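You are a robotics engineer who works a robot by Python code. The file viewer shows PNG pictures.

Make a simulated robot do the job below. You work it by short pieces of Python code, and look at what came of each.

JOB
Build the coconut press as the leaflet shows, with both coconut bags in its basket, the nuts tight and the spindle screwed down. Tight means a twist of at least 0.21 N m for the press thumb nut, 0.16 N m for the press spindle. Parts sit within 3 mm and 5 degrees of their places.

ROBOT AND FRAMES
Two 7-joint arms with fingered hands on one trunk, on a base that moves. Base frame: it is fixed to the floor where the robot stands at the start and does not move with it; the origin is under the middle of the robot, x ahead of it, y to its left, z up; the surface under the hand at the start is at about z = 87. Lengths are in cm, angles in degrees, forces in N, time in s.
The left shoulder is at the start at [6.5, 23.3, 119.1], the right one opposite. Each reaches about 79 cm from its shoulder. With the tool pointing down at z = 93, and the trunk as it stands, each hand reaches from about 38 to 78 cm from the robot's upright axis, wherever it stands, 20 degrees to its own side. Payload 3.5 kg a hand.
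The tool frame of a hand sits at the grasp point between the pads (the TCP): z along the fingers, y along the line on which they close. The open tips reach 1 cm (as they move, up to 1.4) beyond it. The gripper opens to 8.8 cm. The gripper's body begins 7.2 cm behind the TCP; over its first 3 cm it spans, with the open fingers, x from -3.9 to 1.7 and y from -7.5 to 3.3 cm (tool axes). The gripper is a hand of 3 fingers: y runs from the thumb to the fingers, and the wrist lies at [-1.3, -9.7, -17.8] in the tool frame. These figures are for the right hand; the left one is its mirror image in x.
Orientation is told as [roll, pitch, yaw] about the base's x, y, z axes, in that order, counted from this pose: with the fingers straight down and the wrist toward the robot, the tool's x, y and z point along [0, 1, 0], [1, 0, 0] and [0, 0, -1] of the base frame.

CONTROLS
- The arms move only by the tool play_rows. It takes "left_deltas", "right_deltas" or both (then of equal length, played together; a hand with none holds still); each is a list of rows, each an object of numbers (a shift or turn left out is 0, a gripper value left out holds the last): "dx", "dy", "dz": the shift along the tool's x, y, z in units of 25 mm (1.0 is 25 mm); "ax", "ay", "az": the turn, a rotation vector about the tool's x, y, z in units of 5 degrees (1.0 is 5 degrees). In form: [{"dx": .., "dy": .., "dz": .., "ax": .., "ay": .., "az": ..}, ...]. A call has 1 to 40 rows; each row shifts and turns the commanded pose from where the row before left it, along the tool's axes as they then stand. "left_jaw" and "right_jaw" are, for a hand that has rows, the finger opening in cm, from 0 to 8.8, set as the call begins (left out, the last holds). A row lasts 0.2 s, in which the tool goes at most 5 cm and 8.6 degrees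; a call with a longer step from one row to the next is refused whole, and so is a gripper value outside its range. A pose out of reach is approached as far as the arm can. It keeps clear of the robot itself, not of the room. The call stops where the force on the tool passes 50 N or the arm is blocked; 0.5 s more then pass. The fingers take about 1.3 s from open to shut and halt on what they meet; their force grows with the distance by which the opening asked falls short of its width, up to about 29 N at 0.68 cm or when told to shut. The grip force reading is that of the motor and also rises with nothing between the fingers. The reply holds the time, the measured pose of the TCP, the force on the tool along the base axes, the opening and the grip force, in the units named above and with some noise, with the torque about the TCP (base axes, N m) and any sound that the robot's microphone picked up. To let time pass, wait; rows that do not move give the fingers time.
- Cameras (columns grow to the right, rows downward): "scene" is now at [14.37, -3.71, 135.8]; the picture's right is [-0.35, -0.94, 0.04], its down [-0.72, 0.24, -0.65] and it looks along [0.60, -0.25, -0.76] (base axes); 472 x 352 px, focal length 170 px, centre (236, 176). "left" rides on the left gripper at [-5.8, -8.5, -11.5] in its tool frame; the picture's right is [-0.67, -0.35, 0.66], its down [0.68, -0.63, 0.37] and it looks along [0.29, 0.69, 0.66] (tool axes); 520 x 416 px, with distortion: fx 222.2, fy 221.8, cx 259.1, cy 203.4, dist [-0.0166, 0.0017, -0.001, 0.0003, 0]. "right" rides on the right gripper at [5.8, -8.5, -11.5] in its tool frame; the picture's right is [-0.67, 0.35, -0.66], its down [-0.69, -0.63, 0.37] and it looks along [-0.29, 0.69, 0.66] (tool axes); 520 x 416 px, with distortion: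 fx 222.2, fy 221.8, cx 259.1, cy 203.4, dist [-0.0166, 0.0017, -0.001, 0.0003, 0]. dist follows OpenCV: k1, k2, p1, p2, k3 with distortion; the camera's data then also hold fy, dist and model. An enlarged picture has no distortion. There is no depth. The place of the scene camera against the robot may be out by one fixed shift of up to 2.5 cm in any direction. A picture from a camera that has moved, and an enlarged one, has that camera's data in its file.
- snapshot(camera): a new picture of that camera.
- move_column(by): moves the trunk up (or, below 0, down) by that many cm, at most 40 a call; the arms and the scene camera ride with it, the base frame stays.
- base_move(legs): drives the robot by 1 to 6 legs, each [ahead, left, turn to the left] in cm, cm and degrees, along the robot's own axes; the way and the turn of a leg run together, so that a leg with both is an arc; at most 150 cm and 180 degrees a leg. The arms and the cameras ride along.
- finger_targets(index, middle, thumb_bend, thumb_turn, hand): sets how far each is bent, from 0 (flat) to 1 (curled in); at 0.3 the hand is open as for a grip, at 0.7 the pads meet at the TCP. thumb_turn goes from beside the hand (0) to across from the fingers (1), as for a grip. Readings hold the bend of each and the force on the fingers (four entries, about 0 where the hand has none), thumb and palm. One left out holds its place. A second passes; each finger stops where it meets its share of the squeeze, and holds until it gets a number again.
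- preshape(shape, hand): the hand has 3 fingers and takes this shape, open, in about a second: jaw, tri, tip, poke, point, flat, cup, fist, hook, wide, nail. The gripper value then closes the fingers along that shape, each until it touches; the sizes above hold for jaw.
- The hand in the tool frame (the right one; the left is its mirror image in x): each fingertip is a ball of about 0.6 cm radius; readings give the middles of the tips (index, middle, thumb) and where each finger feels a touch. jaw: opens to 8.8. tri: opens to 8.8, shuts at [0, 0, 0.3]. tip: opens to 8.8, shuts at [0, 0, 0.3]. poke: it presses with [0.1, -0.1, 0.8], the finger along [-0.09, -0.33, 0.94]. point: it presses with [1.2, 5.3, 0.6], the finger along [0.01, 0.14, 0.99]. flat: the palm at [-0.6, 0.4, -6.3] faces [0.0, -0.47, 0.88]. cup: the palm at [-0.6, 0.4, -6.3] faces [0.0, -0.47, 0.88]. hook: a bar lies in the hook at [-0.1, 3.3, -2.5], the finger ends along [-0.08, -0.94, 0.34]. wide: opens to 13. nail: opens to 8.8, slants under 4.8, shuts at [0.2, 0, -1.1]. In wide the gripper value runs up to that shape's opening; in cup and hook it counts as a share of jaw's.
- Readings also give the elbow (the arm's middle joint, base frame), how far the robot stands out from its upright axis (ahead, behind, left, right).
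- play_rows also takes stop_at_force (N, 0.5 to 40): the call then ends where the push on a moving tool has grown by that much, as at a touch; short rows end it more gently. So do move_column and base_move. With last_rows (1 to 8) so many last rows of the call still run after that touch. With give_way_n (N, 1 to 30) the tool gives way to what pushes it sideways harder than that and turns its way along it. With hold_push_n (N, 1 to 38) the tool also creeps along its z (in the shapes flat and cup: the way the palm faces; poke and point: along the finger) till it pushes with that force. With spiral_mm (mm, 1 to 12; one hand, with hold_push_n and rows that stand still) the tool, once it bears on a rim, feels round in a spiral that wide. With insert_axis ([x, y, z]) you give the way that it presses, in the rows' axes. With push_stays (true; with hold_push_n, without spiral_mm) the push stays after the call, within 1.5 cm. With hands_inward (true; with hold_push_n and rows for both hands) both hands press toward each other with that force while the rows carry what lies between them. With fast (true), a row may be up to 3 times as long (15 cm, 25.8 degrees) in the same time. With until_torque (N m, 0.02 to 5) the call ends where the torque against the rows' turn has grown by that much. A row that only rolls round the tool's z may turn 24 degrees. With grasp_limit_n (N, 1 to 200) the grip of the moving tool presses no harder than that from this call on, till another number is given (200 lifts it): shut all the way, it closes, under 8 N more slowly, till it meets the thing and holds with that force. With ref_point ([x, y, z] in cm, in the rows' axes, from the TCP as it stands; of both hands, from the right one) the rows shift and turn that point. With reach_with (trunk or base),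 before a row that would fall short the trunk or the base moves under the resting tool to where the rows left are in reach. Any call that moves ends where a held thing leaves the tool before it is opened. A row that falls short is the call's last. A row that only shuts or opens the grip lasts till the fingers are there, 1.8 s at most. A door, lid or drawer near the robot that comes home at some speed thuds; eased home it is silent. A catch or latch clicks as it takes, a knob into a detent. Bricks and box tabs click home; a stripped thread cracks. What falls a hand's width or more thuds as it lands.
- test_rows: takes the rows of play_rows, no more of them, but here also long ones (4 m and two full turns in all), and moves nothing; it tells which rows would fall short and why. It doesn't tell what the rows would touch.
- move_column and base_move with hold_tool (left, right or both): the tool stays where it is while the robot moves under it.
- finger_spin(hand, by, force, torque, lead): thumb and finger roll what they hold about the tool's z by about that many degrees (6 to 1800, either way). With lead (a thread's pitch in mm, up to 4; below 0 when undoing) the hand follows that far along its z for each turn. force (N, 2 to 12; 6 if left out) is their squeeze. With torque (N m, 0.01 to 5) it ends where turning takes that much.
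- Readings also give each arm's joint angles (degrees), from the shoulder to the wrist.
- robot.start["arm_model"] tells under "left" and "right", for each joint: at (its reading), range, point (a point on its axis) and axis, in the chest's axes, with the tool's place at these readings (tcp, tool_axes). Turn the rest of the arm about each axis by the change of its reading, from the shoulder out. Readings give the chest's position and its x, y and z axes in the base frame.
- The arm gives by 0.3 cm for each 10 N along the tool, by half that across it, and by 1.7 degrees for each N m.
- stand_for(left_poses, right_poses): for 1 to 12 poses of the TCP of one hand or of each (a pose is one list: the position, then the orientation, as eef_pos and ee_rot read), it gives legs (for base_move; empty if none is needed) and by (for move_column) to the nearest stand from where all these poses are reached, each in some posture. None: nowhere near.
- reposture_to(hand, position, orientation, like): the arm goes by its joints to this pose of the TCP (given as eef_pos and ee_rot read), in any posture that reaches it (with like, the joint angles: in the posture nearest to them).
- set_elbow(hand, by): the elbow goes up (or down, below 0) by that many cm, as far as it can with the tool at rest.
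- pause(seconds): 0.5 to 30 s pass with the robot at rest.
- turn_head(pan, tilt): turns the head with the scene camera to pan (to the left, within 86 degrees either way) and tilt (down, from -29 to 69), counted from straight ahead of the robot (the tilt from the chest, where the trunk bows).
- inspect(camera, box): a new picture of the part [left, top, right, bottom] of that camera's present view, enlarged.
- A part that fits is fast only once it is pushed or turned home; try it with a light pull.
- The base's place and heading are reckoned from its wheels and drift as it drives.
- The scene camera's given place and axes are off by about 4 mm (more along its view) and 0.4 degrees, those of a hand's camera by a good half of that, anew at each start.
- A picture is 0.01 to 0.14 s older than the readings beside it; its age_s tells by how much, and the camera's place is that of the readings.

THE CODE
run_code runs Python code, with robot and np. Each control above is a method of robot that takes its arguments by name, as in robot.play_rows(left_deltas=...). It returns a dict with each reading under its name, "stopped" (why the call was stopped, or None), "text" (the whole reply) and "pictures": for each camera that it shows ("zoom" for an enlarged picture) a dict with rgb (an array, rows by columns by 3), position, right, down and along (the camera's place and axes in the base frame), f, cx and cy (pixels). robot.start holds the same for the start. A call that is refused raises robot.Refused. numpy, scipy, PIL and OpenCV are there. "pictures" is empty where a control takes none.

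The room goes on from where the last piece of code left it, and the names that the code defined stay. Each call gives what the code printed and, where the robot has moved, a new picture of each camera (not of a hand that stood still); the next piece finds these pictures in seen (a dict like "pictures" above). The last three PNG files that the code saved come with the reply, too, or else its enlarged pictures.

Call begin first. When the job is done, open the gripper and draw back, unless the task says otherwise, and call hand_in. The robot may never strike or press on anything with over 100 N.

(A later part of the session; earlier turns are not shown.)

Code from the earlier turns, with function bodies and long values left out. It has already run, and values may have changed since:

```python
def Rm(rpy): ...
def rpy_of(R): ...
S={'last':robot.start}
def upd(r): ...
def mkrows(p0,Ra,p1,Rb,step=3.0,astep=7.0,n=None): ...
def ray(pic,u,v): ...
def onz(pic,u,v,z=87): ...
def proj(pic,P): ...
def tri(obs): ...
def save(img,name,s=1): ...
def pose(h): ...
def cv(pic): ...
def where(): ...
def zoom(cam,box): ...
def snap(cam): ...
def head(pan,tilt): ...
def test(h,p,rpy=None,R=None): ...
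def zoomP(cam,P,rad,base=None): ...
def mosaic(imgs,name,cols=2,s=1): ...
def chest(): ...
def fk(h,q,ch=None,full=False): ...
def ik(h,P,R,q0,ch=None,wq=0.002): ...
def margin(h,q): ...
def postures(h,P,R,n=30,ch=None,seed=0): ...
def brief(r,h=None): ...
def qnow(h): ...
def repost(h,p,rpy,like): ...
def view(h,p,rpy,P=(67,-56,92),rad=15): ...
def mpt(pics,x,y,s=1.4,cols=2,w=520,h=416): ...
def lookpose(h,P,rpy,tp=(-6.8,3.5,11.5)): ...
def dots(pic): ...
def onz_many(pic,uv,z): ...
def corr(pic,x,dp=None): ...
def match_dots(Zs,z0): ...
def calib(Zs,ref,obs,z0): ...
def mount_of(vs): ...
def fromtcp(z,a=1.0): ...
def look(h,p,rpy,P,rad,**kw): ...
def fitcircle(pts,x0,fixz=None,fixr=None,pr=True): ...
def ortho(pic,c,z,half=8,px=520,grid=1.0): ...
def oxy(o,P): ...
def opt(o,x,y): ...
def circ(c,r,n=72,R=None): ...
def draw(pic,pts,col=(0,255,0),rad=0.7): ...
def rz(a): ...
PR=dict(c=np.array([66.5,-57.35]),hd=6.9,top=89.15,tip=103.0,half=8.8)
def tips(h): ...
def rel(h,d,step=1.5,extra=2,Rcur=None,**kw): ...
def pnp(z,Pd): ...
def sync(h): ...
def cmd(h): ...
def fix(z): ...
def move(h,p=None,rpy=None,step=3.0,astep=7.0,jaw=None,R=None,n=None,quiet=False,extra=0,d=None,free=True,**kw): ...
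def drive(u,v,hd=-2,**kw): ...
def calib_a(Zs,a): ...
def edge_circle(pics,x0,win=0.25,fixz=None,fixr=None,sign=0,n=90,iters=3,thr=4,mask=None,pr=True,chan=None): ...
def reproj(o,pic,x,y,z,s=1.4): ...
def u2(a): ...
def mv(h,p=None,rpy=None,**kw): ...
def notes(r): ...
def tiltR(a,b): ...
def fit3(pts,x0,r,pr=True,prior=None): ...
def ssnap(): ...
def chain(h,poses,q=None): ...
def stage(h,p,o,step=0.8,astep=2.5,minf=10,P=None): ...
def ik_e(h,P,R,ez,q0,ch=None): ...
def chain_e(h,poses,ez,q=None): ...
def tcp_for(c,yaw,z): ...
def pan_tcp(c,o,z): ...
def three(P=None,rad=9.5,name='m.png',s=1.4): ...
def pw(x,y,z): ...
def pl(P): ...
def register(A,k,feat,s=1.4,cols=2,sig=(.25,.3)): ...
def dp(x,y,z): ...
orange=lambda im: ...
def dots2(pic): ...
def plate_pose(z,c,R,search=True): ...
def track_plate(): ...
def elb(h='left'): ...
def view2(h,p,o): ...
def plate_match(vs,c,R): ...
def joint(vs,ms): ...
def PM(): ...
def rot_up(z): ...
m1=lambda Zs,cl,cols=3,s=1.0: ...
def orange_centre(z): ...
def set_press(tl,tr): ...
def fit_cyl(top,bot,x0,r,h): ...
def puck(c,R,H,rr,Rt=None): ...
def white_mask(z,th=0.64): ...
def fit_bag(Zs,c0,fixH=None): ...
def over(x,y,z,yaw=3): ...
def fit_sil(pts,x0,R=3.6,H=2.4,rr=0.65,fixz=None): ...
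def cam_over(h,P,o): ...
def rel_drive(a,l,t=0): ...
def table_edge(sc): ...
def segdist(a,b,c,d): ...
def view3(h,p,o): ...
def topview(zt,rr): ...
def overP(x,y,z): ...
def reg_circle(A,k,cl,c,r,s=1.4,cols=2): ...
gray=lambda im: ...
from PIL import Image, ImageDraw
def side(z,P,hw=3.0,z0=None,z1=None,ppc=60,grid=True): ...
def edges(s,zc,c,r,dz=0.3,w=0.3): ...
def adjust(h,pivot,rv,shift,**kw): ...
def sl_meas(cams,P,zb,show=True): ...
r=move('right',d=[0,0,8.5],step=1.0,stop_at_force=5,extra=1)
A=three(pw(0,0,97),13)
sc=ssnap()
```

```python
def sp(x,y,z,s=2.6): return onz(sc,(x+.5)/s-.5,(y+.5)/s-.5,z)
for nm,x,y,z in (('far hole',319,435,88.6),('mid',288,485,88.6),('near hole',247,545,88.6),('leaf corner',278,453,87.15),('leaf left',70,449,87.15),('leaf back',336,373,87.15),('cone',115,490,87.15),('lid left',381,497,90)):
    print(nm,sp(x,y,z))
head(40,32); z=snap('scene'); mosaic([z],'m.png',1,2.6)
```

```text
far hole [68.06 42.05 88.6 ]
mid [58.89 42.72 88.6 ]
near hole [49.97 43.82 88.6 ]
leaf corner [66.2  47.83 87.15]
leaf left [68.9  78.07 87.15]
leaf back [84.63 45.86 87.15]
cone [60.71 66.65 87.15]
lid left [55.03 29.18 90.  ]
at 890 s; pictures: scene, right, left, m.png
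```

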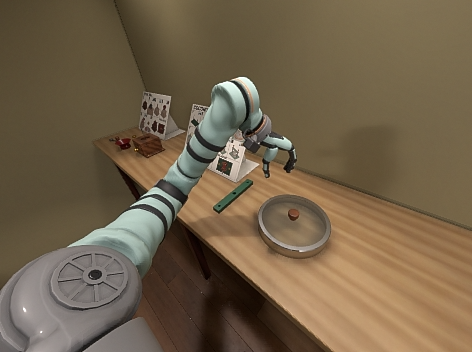

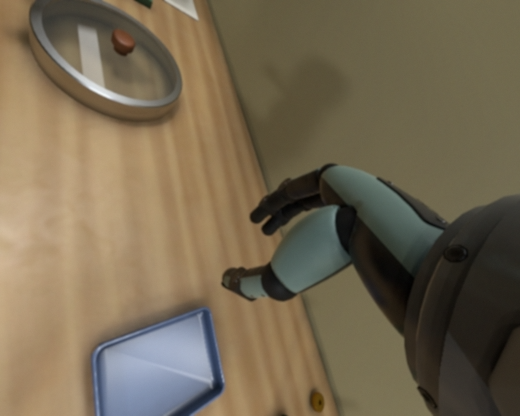

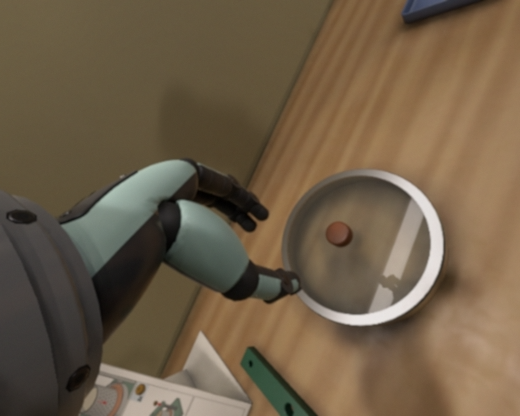

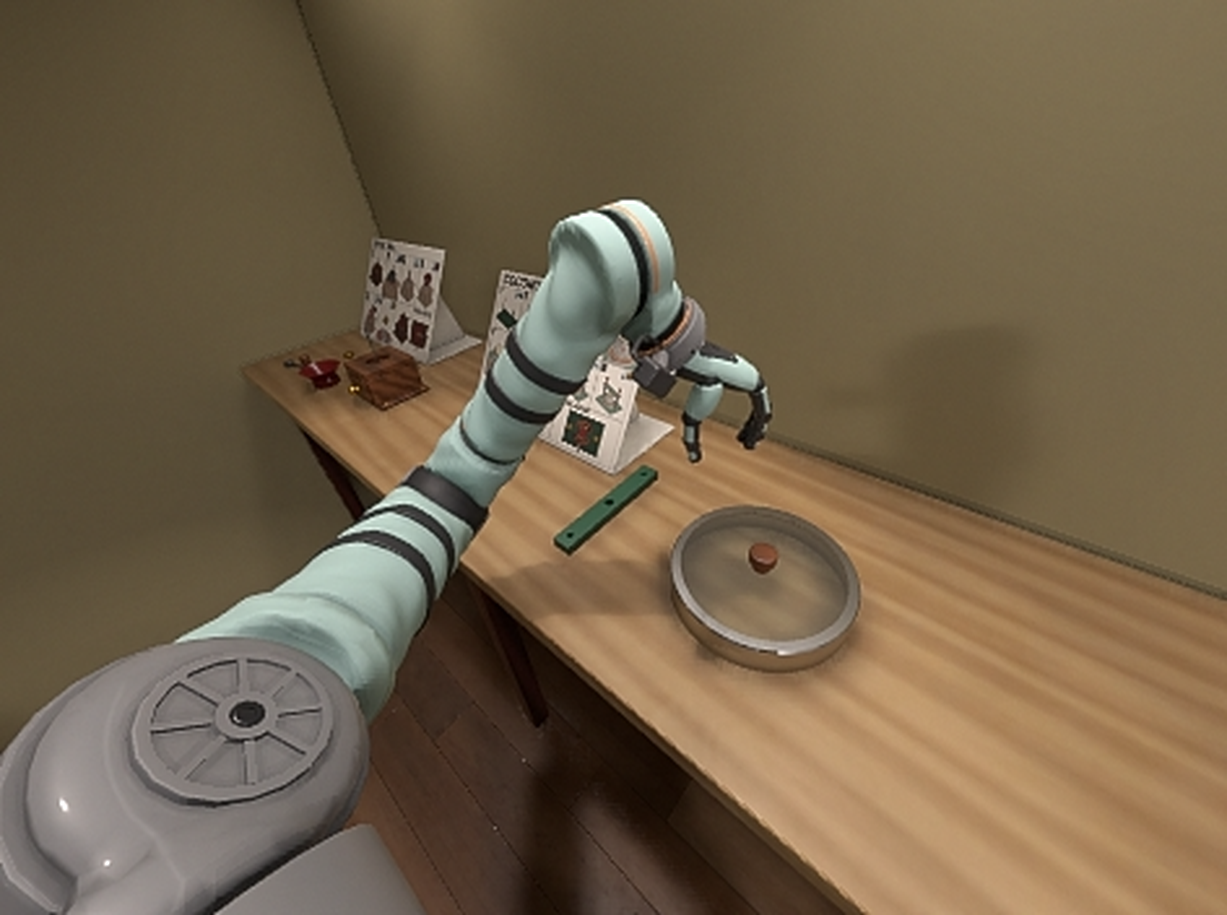

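```python
head(0,42)
mv('left',d=[-5,6,2]); elb('left')
rel_drive(0,42,-1.2)
sc=ssnap(); table_edge(sc); mosaic([sc],'m.png',1,2.6)
```

```text
elbow [ 29.27  50.06 109.01] [  41.   62.   11.  125.  130. -131.   65.]
robot [ 8.79 44.08] -5.100000000000001 chest z 117.5 travel [-25.1, 20.3]
robot [ 8.79 44.08] -5.100000000000001 chest z 117.5 travel [-25.1, 20.3]
edge gap 28.8 edge heading -5.7 inliers 31 of 35
at 896 s; pictures: scene, right, left, m.png
```

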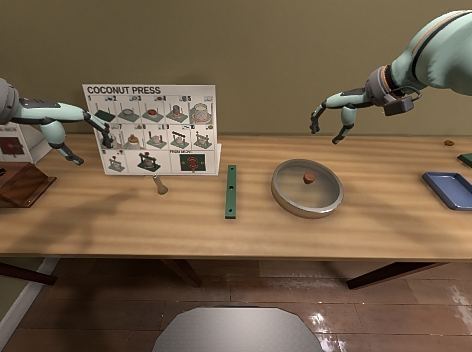

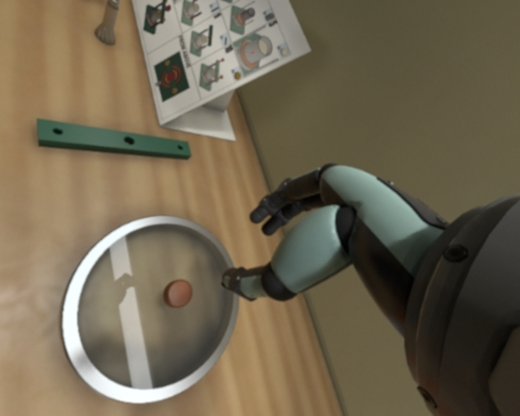

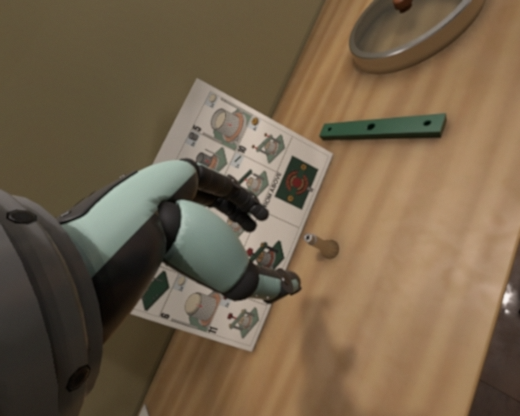

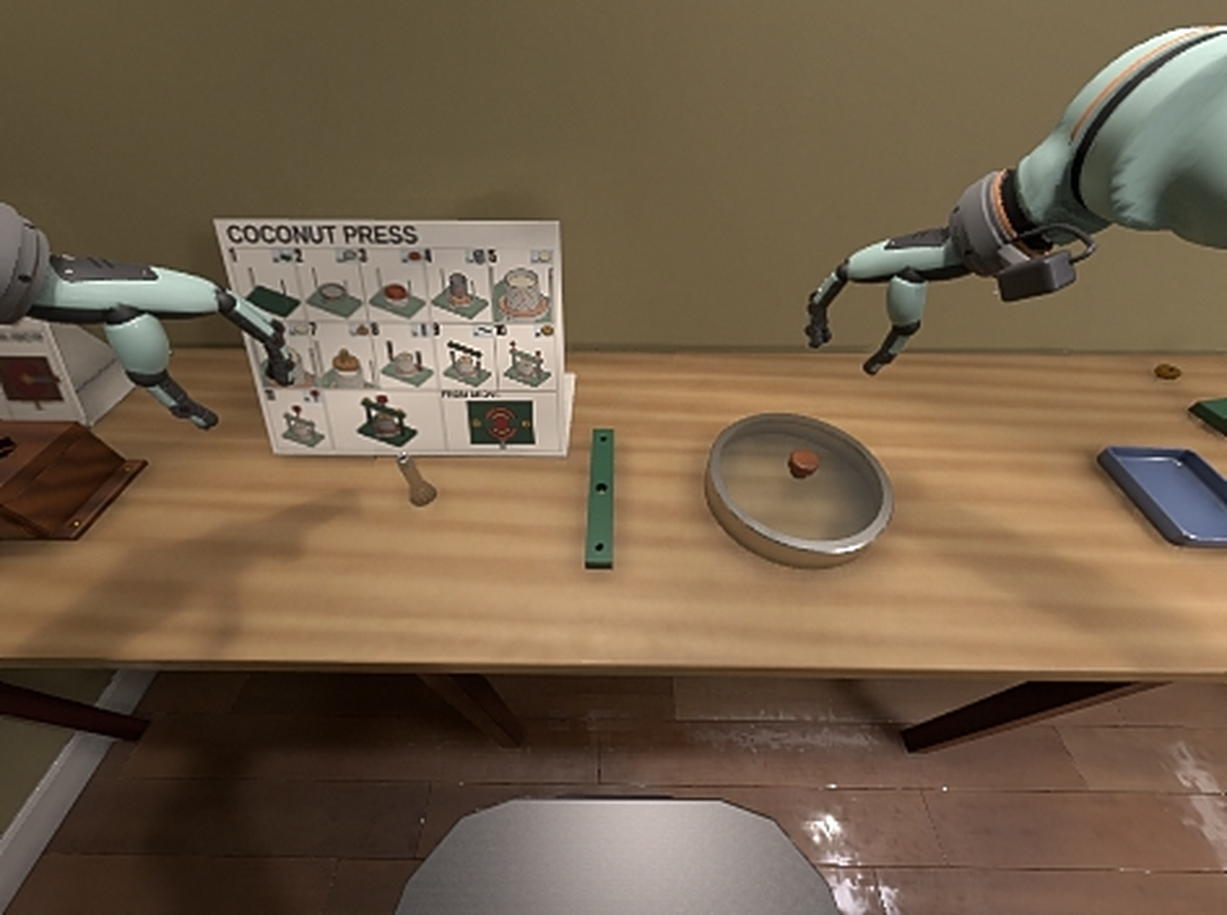

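```python
Z=[zoom('scene',[142,120,222,180]),zoom('scene',[98,135,178,190]),zoom('scene',[190,160,270,222]),zoom('left',[235,115,335,205])]
mosaic(Z,'m.png',2,1.7)
```

```text
at 896 s; pictures: m.png
```

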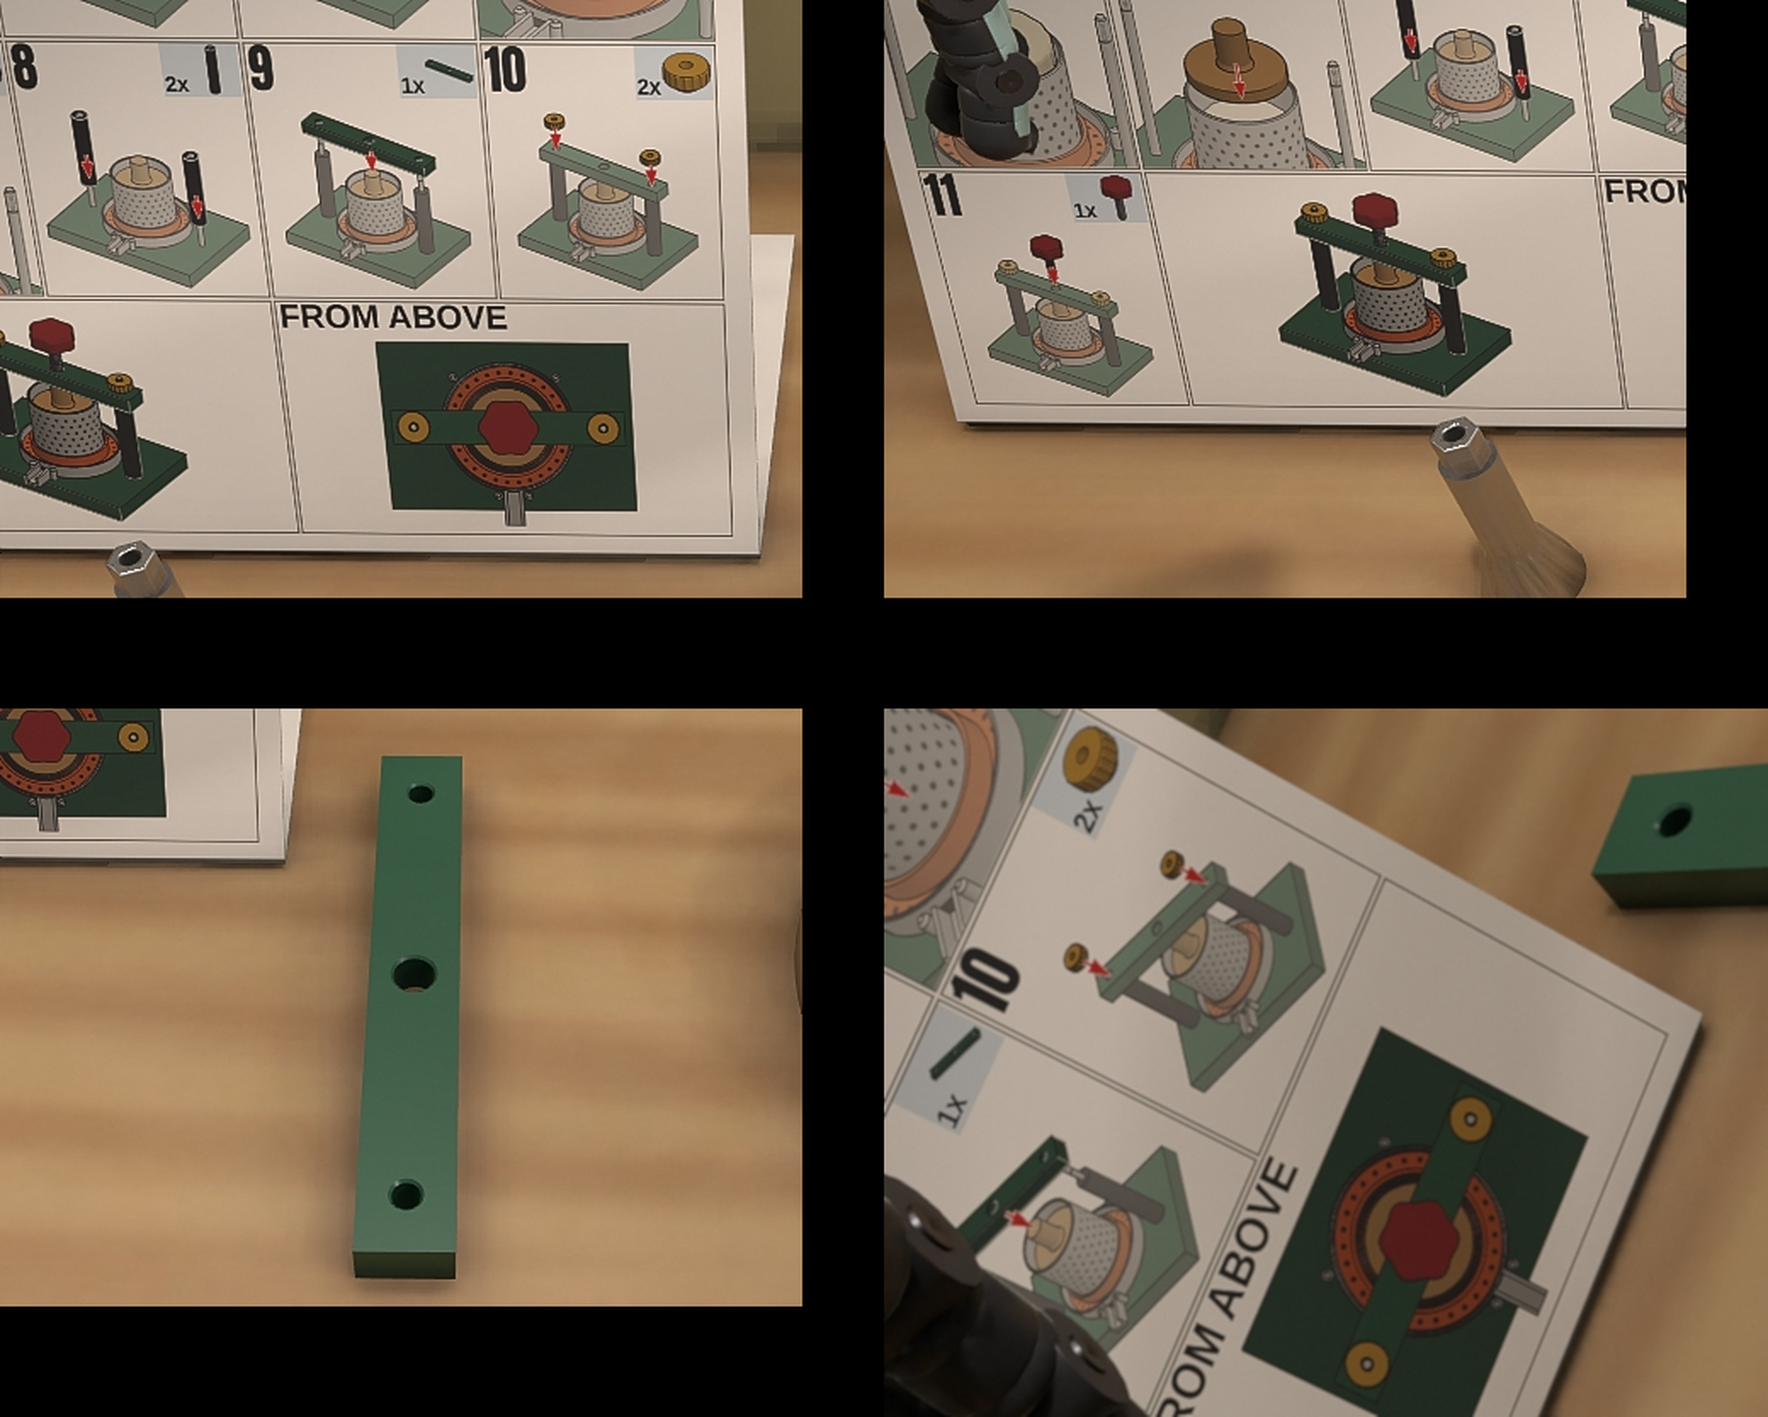

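```python
Z[2]['cam']='scene'
zz=fix(Z[2]); ZZ=[None,None,zz]
H=[onz(*mpt(ZZ,x,y,s=1.7),z=88.6) for x,y in ((421,793),(414,973),(406,1194),(382,757),(462,757),(353,1251),(456,1252))]
for h in H: print(h)
d=H[0]-H[2]; print(np.linalg.norm(d),np.degrees(np.arctan2(d[1],d[0])),np.linalg.norm(H[5]-H[6]))
print(onz(*mpt(ZZ,354,1276,s=1.7),z=87.15))
Bc=H[1]; Bh=np.degrees(np.arctan2(d[1],d[0]))
chain('right',[([60,30,108],[0,0,55]),(Bc+[0,0,12],[0,0,Bh+90]),(Bc+[0,0,-0.3],[0,0,Bh+90])])
```

```text
[67.59 40.56 88.6 ]
[58.85 41.44 88.6 ]
[50.06 42.31 88.6 ]
[69.68 41.97 88.6 ]
[69.42 38.8  88.6 ]
[48.2  44.08 88.6 ]
[47.9  40.89 88.6 ]
17.618191161260263 -5.671052202794092 3.1993158999671296
[48.1  44.12 87.15]
[ 60  30 108] [0, 0, 55] [ 83.  57. -56.  97. 116. -77.  19.] 0.0 47 elb [ 36.   1. 120.] wr [ 55.  21. 126.]
[ 58.85  41.44 100.6 ] [0, 0, np.float64(84.32894779720591)] [ 80.  35. -56.  83. 119. -80.  -8.] 0.0 45 elb [ 41.  10. 114.] wr [ 59.  32. 118.]
[58.85 41.44 88.3 ] [0, 0, np.float64(84.32894779720591)] [ 68.  29. -59.  78. 108. -71. -19.] 0.0 52 elb [ 39.  11. 107.] wr [ 59.  32. 106.]
at 896 s; pictures: none, as the robot has not moved
```

```python
mv('right',[60,30,108],[0,0,55],jaw=5.6); mv('right',Bc+[0,0,12],[0,0,Bh+90]); r=move('right',Bc+[0,0,5],[0,0,Bh+90],step=1.5,extra=2)
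elb('right')
A=[fix(zoomP('right',Bc,12)),fix(zoomP('scene',Bc,12))]
O=[ortho(a,Bc,88.6,half=13,px=780) for a in A]
mosaic(A,'m.png',2,1.5)
Image.fromarray(np.hstack([o['rgb'] for o in O])).save('o.png')
```

```text
right pos [58.8  41.31 93.68] rot [ 0.1 -0.2 84.4] F [ 0.04 -0.09 -0.2 ] T [-0.   -0.02  0.  ] gap 5.34 gf 0.0 ff [0.0, 0.1, 0.0, 0.0, 0.1, 0.1] q [ 73  33 -58  82 113 -75 -13]
elbow [ 39.81  10.08 109.75] [ 73.  33. -58.  82. 113. -75. -13.]
at 901 s; pictures: scene, right, m.png, o.png
```

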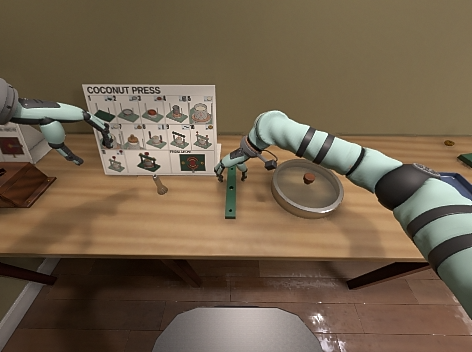

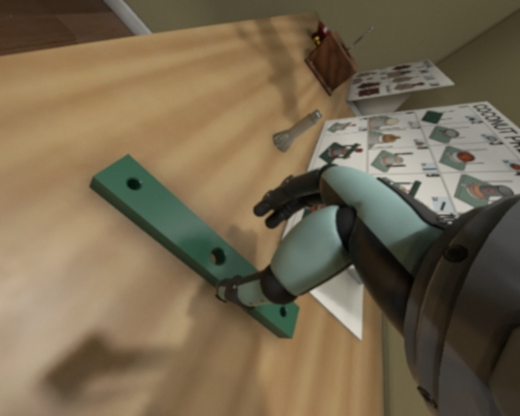

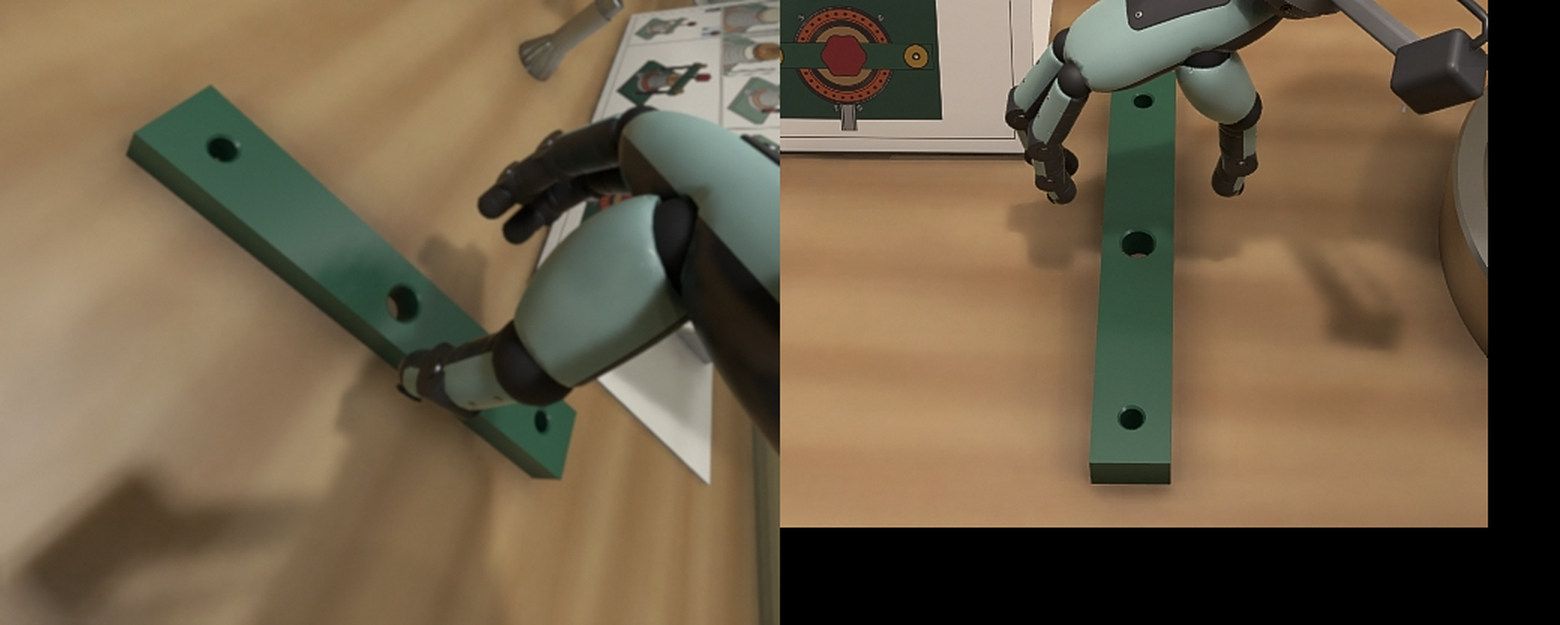

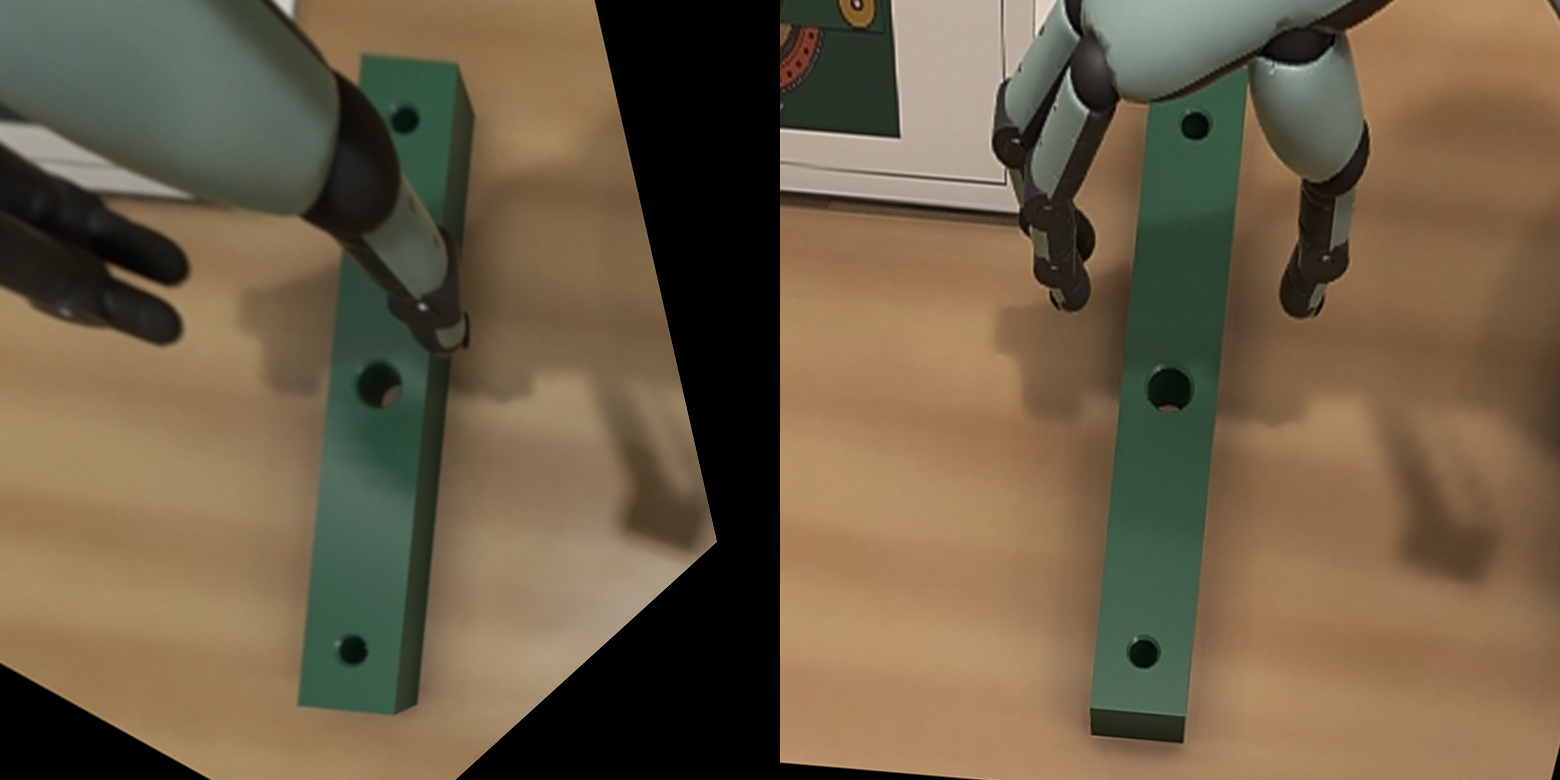

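```python
Bc=Bc+np.array([0.13,0.28,0]); R=Rm([0,0,84.4]); Pg=Bc-R@np.array([-0.1,-0.2,0]); Pg[2]=88.35
mv('right',Pg+[0,0,2.5],[0,0,84.4],step=1)
r=move('right',Pg,[0,0,84.4],step=0.4,stop_at_force=3,extra=2)
print(tips('right'))
if not r['stopped']:
    r=move('right',jaw=0,n=1,extra=6,grasp_limit_n=20,free=False)
    print(tips('right'))
    print([l for l in r['text'].split('\n') if 'touch' in l])
A=[fix(zoomP('right',Bc,9)),fix(zoomP('scene',Bc,9))]
mosaic(A,'m.png',2,1.5)
```

```text
right pos [58.94 41.8  88.38] rot [ 0.1 -0.1 84.4] F [ 0.43  1.12 -0.6 ] T [0.05 0.03 0.02] gap 5.34 gf 0.0 ff [0.0, 0.0, 0.0, 0.0, 0.0, 0.0] q [ 68  29 -59  78 108 -71 -18]
[[58.65 45.29 88.14]
 [60.13 44.99 88.11]
 [58.57 38.28 88.19]]
right pos [58.94 41.8  88.36] rot [ 0.1 -0.2 84.4] F [-1.16 -1.18 -0.1 ] T [ 0.01 -0.03  0.05] gap 2.38 gf 19.9 ff [11.9, 6.9, 0.0, 0.1, 19.4, 0.0] q [ 68  29 -59  78 108 -71 -18]
[[58.68 43.48 88.07]
 [60.07 43.45 88.03]
 [58.75 39.66 88.12]]
['right_touch: [[0.52, 1.36, 0.36], [-0.99, 1.43, 0.38], [0.09, -1.82, 0.3]]']
at 907 s; pictures: scene, right, m.png
```

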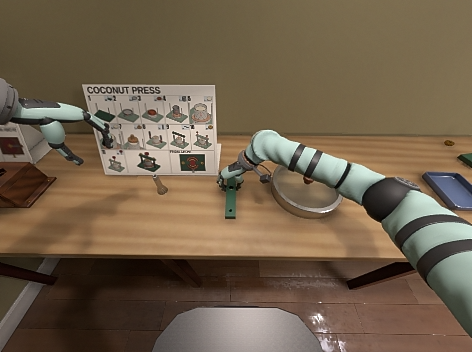

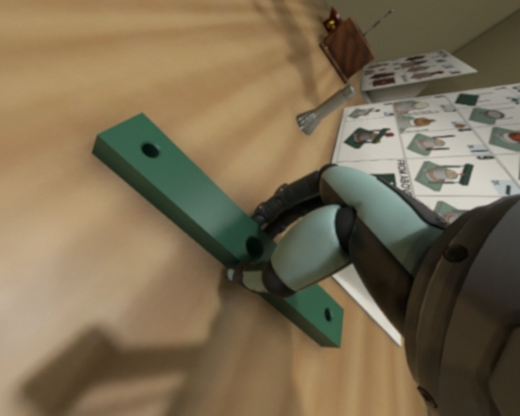

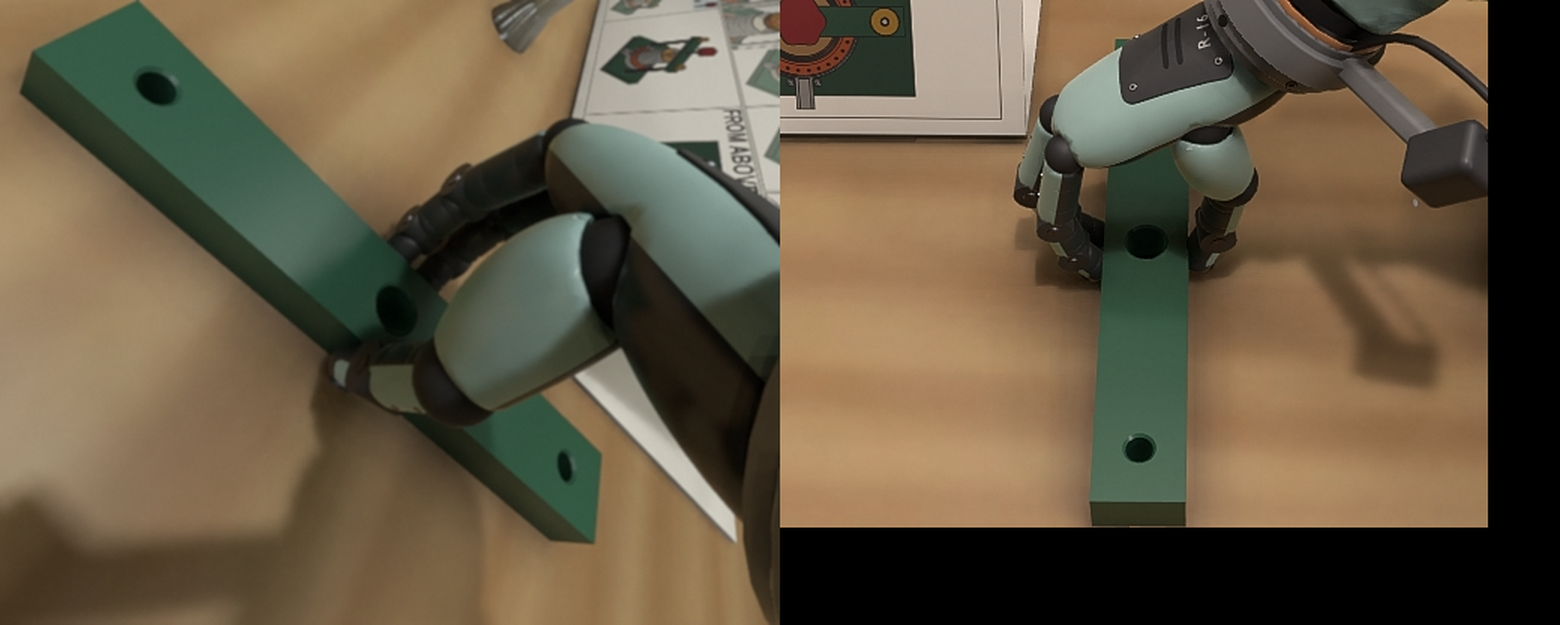

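```python
BOX=[70,100,390,356]
ref0=zoom('right',BOX); Pb0=pose('right')
r=move('right',d=[0,0,1.6],step=0.4,stop_at_force=15,extra=3,free=False)
r=upd(robot.pause(seconds=1.0)); brief(r,'right')
ref1=zoom('right',BOX)
print([l for l in r['text'].split('\n') if 'touch' in l])
mosaic([ref0,ref1],'m.png',2,1.6)
```

```text
right pos [59.03 41.79 89.88] rot [ 0.1 -0.2 84.4] F [-0.54  0.01 -3.3 ] T [ 0.03 -0.02  0.04] gap 2.28 gf 19.6 ff [11.8, 6.8, 0.0, 0.0, 18.5, 0.0] q [ 70  30 -58  79 109 -72 -17]
right pos [59.03 41.79 89.87] rot [ 0.1 -0.2 84.4] F [ 0.92 -1.04 -3.  ] T [0.04 0.   0.  ] gap 2.28 gf 19.8 ff [11.8, 6.9, 0.0, 0.0, 18.5, 0.0] q [ 70  30 -58  79 109 -72 -17]
['right_touch: [[0.5, 1.37, 0.37], [-0.97, 1.37, 0.26], [0.05, -1.8, 0.29]]']
at 909 s; pictures: scene, right, m.png
```

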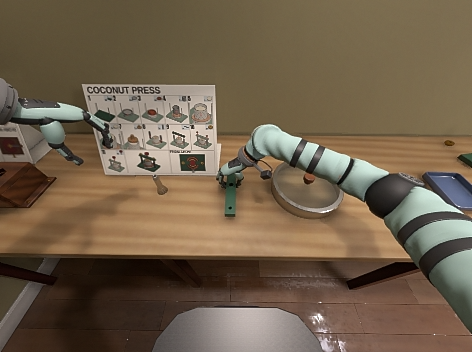

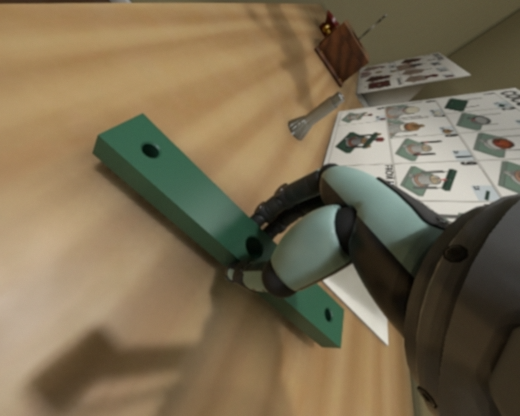

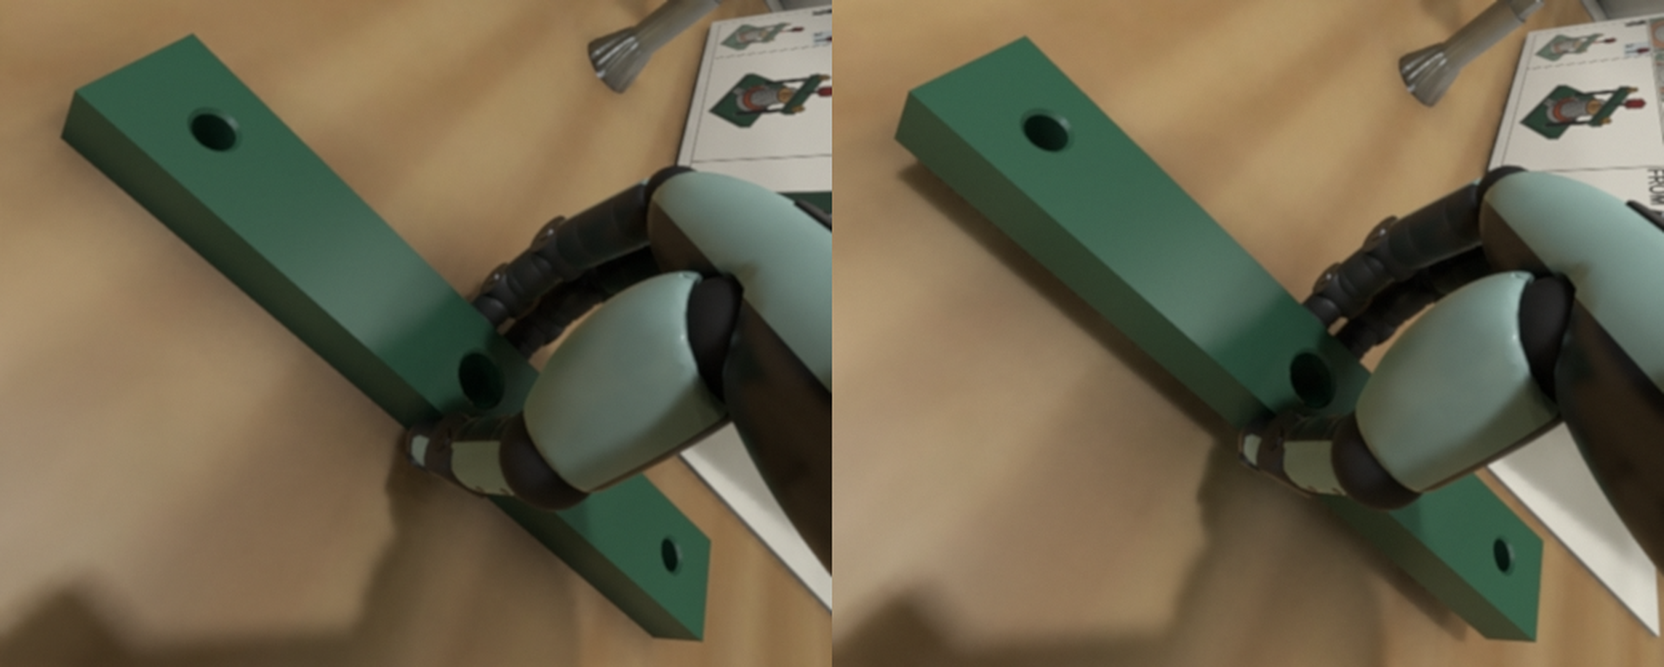

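```python
mv('right',d=[0,0,7],step=1.0)
mv('right',[54,36,104],[0,0,75],step=1.2,astep=3)
chain('right',[([54,30,108],[0,0,40]),([56,26,108],[0,0,15])])
mv('right',[54,30,108],[0,0,40],step=1.2,astep=3)
r=move('right',[56,26,108],[0,0,15],step=1.2,astep=3,extra=2)
elb('right')
ref2=zoom('right',BOX)
print([l for l in r['text'].split('\n') if 'touch' in l])
mosaic([ref1,ref2],'m.png',2,1.6)
```

```text
[ 54  30 108] [0, 0, 40] [ 82.  64. -55. 117. 103. -79.  51.] 0.01 27 elb [ 33.  -2. 121.] wr [ 47.  23. 126.]
[ 56  26 108] [0, 0, 15] [ 85.  67. -60. 119.  96. -87.  79.] 0.0 25 elb [ 33.  -2. 122.] wr [ 47.  22. 126.]
right pos [ 56.04  26.06 107.98] rot [-0.2 -0.1 15.1] F [-0.16  0.15 -3.5 ] T [-0.03  0.01  0.01] gap 2.33 gf 19.6 ff [13.1, 6.0, 0.0, 0.0, 19.2, 0.0] q [ 88  68 -63 119  96 -85  79]
elbow [ 32.43  -2.65 123.22] [ 88.  68. -63. 119.  96. -85.  79.]
['right_touch: [[0.26, 1.42, 0.33], [-0.86, 1.34, 0.35], [0.05, -1.76, 0.2]]']
at 919 s; pictures: scene, right, m.png
```

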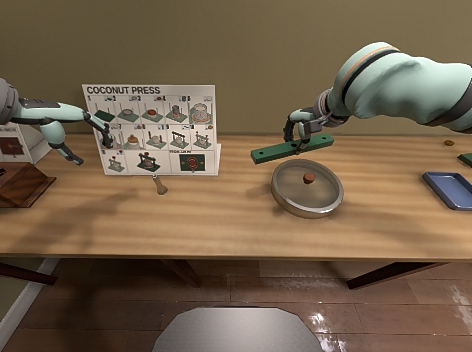

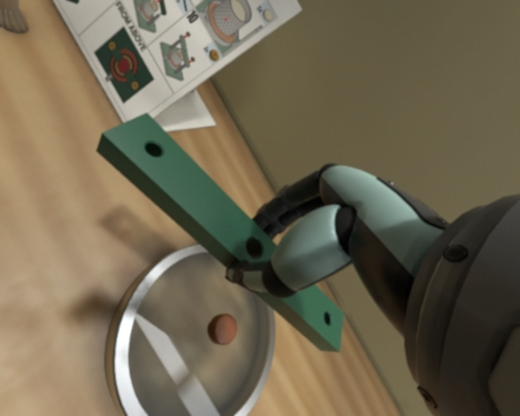

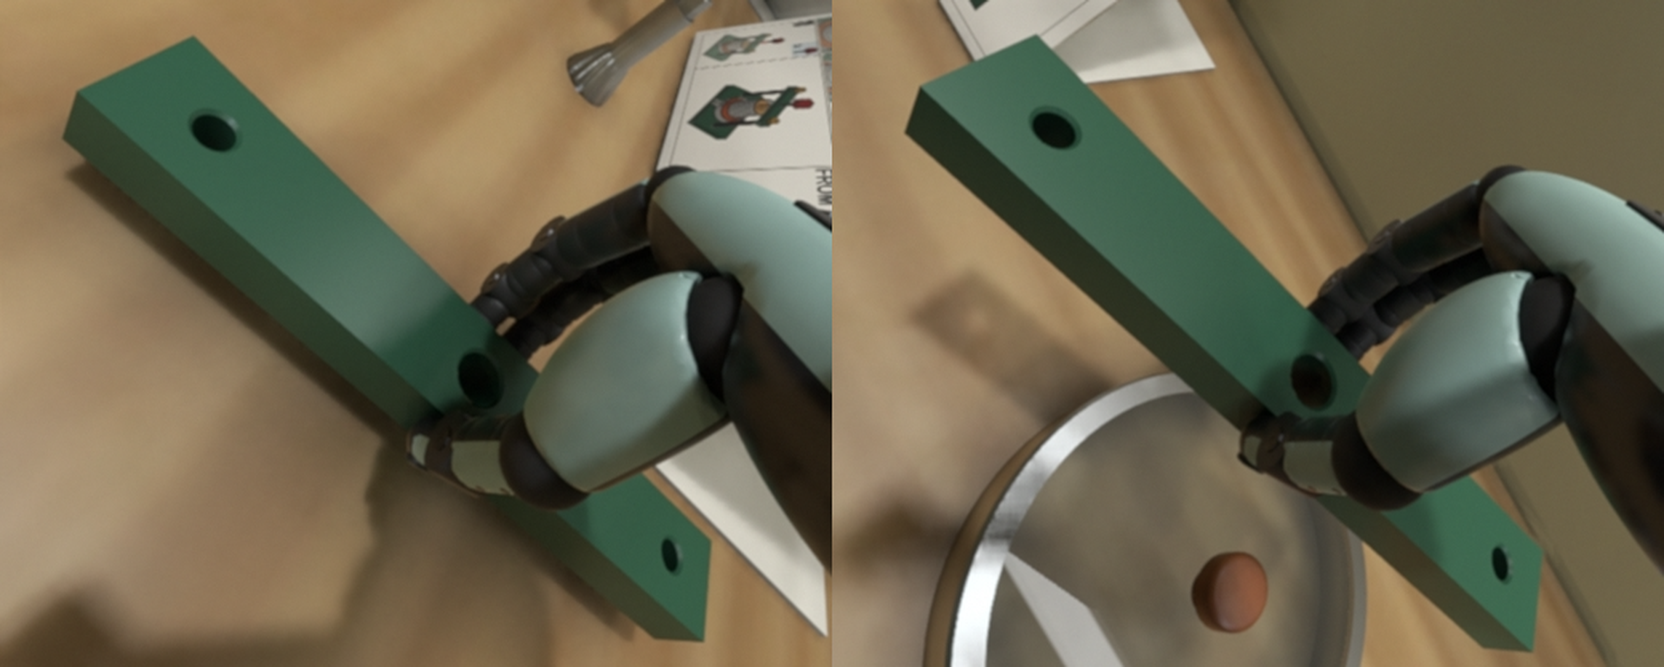

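```python
def touch(r=None):
    r=r or S['last']; print([l for l in r['text'].split('\n') if '_touch' in l])
r=rel_drive(0,-50); brief(r,'right'); touch()
ref3=zoom('right',BOX)
sc=ssnap(); table_edge(sc)
mosaic([ref2,ref3],'m.png',2,1.6)
```

```text
robot [ 4.36 -4.66] -4.5 chest z 117.43 travel [-25.1, 20.3]
right pos [ 52.12 -21.63 107.95] rot [-0.2  0.  15.9] F [ 0.47 -0.68 -4.5 ] T [ 0.01  0.   -0.02] gap 2.29 gf 19.2 ff [12.5, 7.0, 0.0, 0.1, 19.5, 0.0] q [ 88  68 -63 119  96 -85  79]
['right_touch: [[0.53, 1.42, 0.28], [-0.95, 1.46, 0.34], [-0.2, -1.74, 0.25]]']
robot [ 4.36 -4.66] -4.5 chest z 117.43 travel [-25.1, 20.3]
edge gap 28.2 edge heading -6.1 inliers 29 of 35
at 922 s; pictures: scene, right, left, m.png
```

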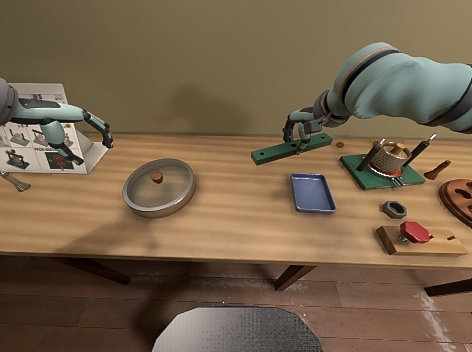

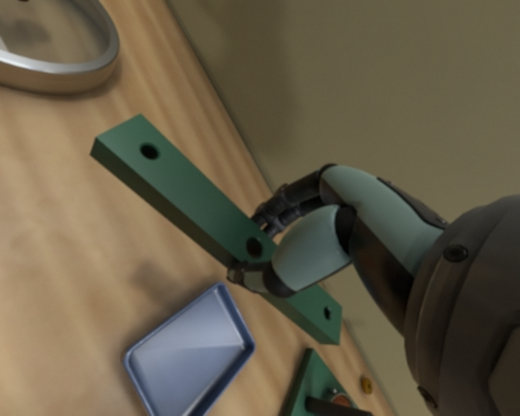

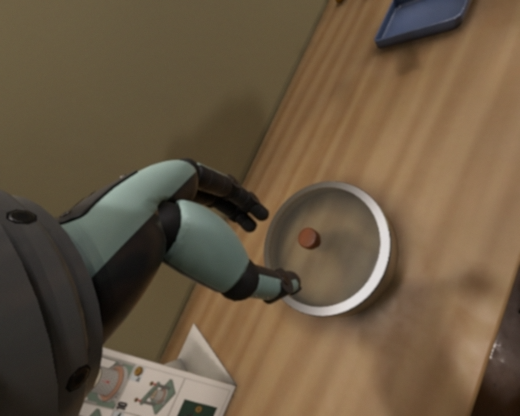

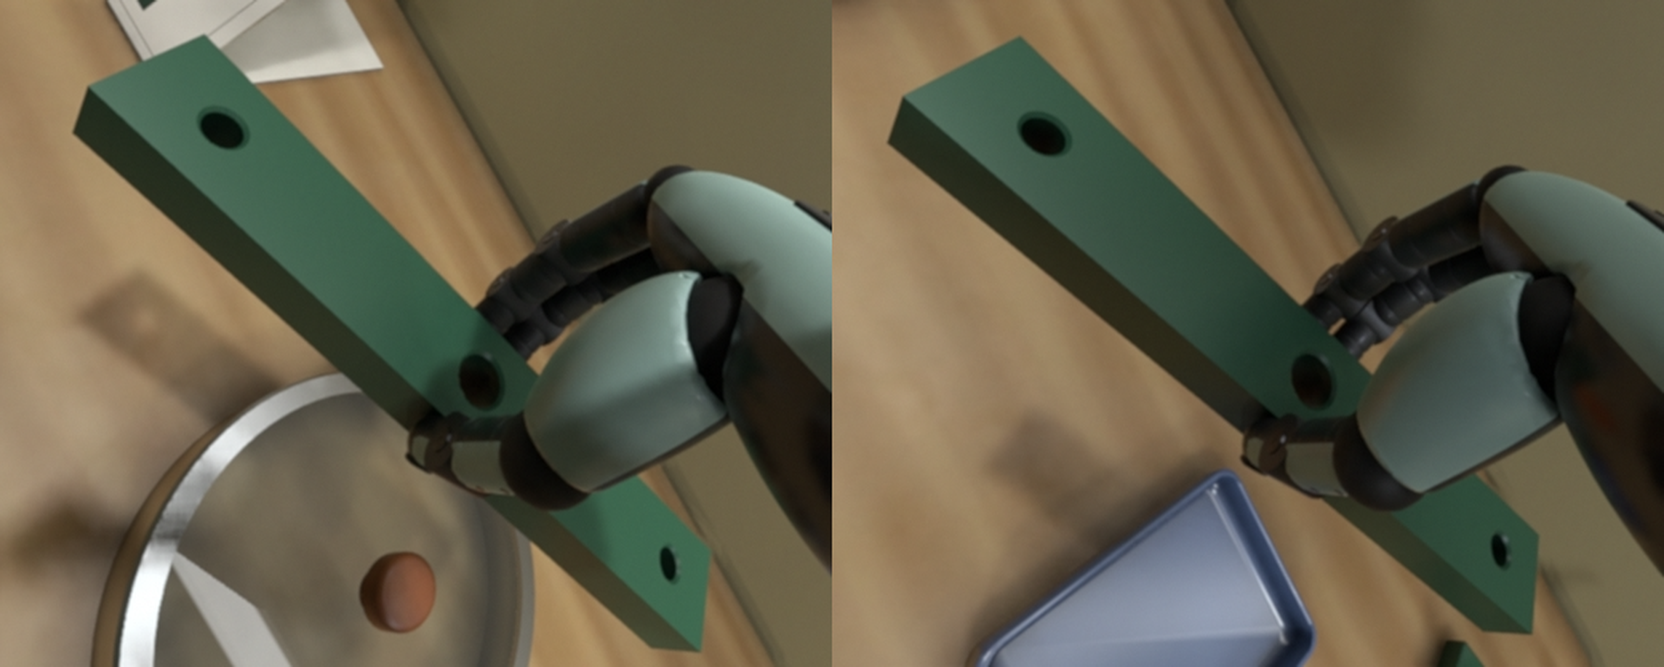

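```python
tl=onz(sc,384,134,103.3); tr=onz(sc,436,134,103.3); print(tl,tr)
p,hd=where(); c=(tl+tr)/2; rel=rz(-hd)@np.r_[c[:2]-p,0]; print(rel)
r=rel_drive(0,rel[1]+3.0,-1.0); brief(r,'right'); touch()
sc=ssnap(); table_edge(sc)
z=fix(zoomP('scene',np.r_[c[:2],98],16)); mosaic([z],'m.png',1,2.6)
```

```text
[ 61.31 -55.51 103.3 ] [ 60.16 -72.12 103.3 ]
robot [ 4.36 -4.66] -4.5 chest z 117.43 travel [-25.1, 20.3]
[ 60.85 -54.55   0.  ]
robot [ -0.72 -54.43] -6.199999999999999 chest z 117.57 travel [-25.1, 20.3]
right pos [ 46.86 -73.1  108.03] rot [-0.3  0.  14.2] F [-0.19 -0.07 -2.8 ] T [ 0.01 -0.01  0.01] gap 2.29 gf 20.2 ff [13.0, 5.9, 0.0, 0.0, 18.8, 0.0] q [ 88  68 -63 119  96 -85  79]
['right_touch: [[0.49, 1.35, 0.31], [-0.9, 1.4, 0.26], [0.15, -1.76, 0.18]]']
robot [ -0.72 -54.43] -6.199999999999999 chest z 117.57 travel [-25.1, 20.3]
edge gap 27.8 edge heading -6.9 inliers 23 of 35
at 925 s; pictures: scene, right, left, m.png
```

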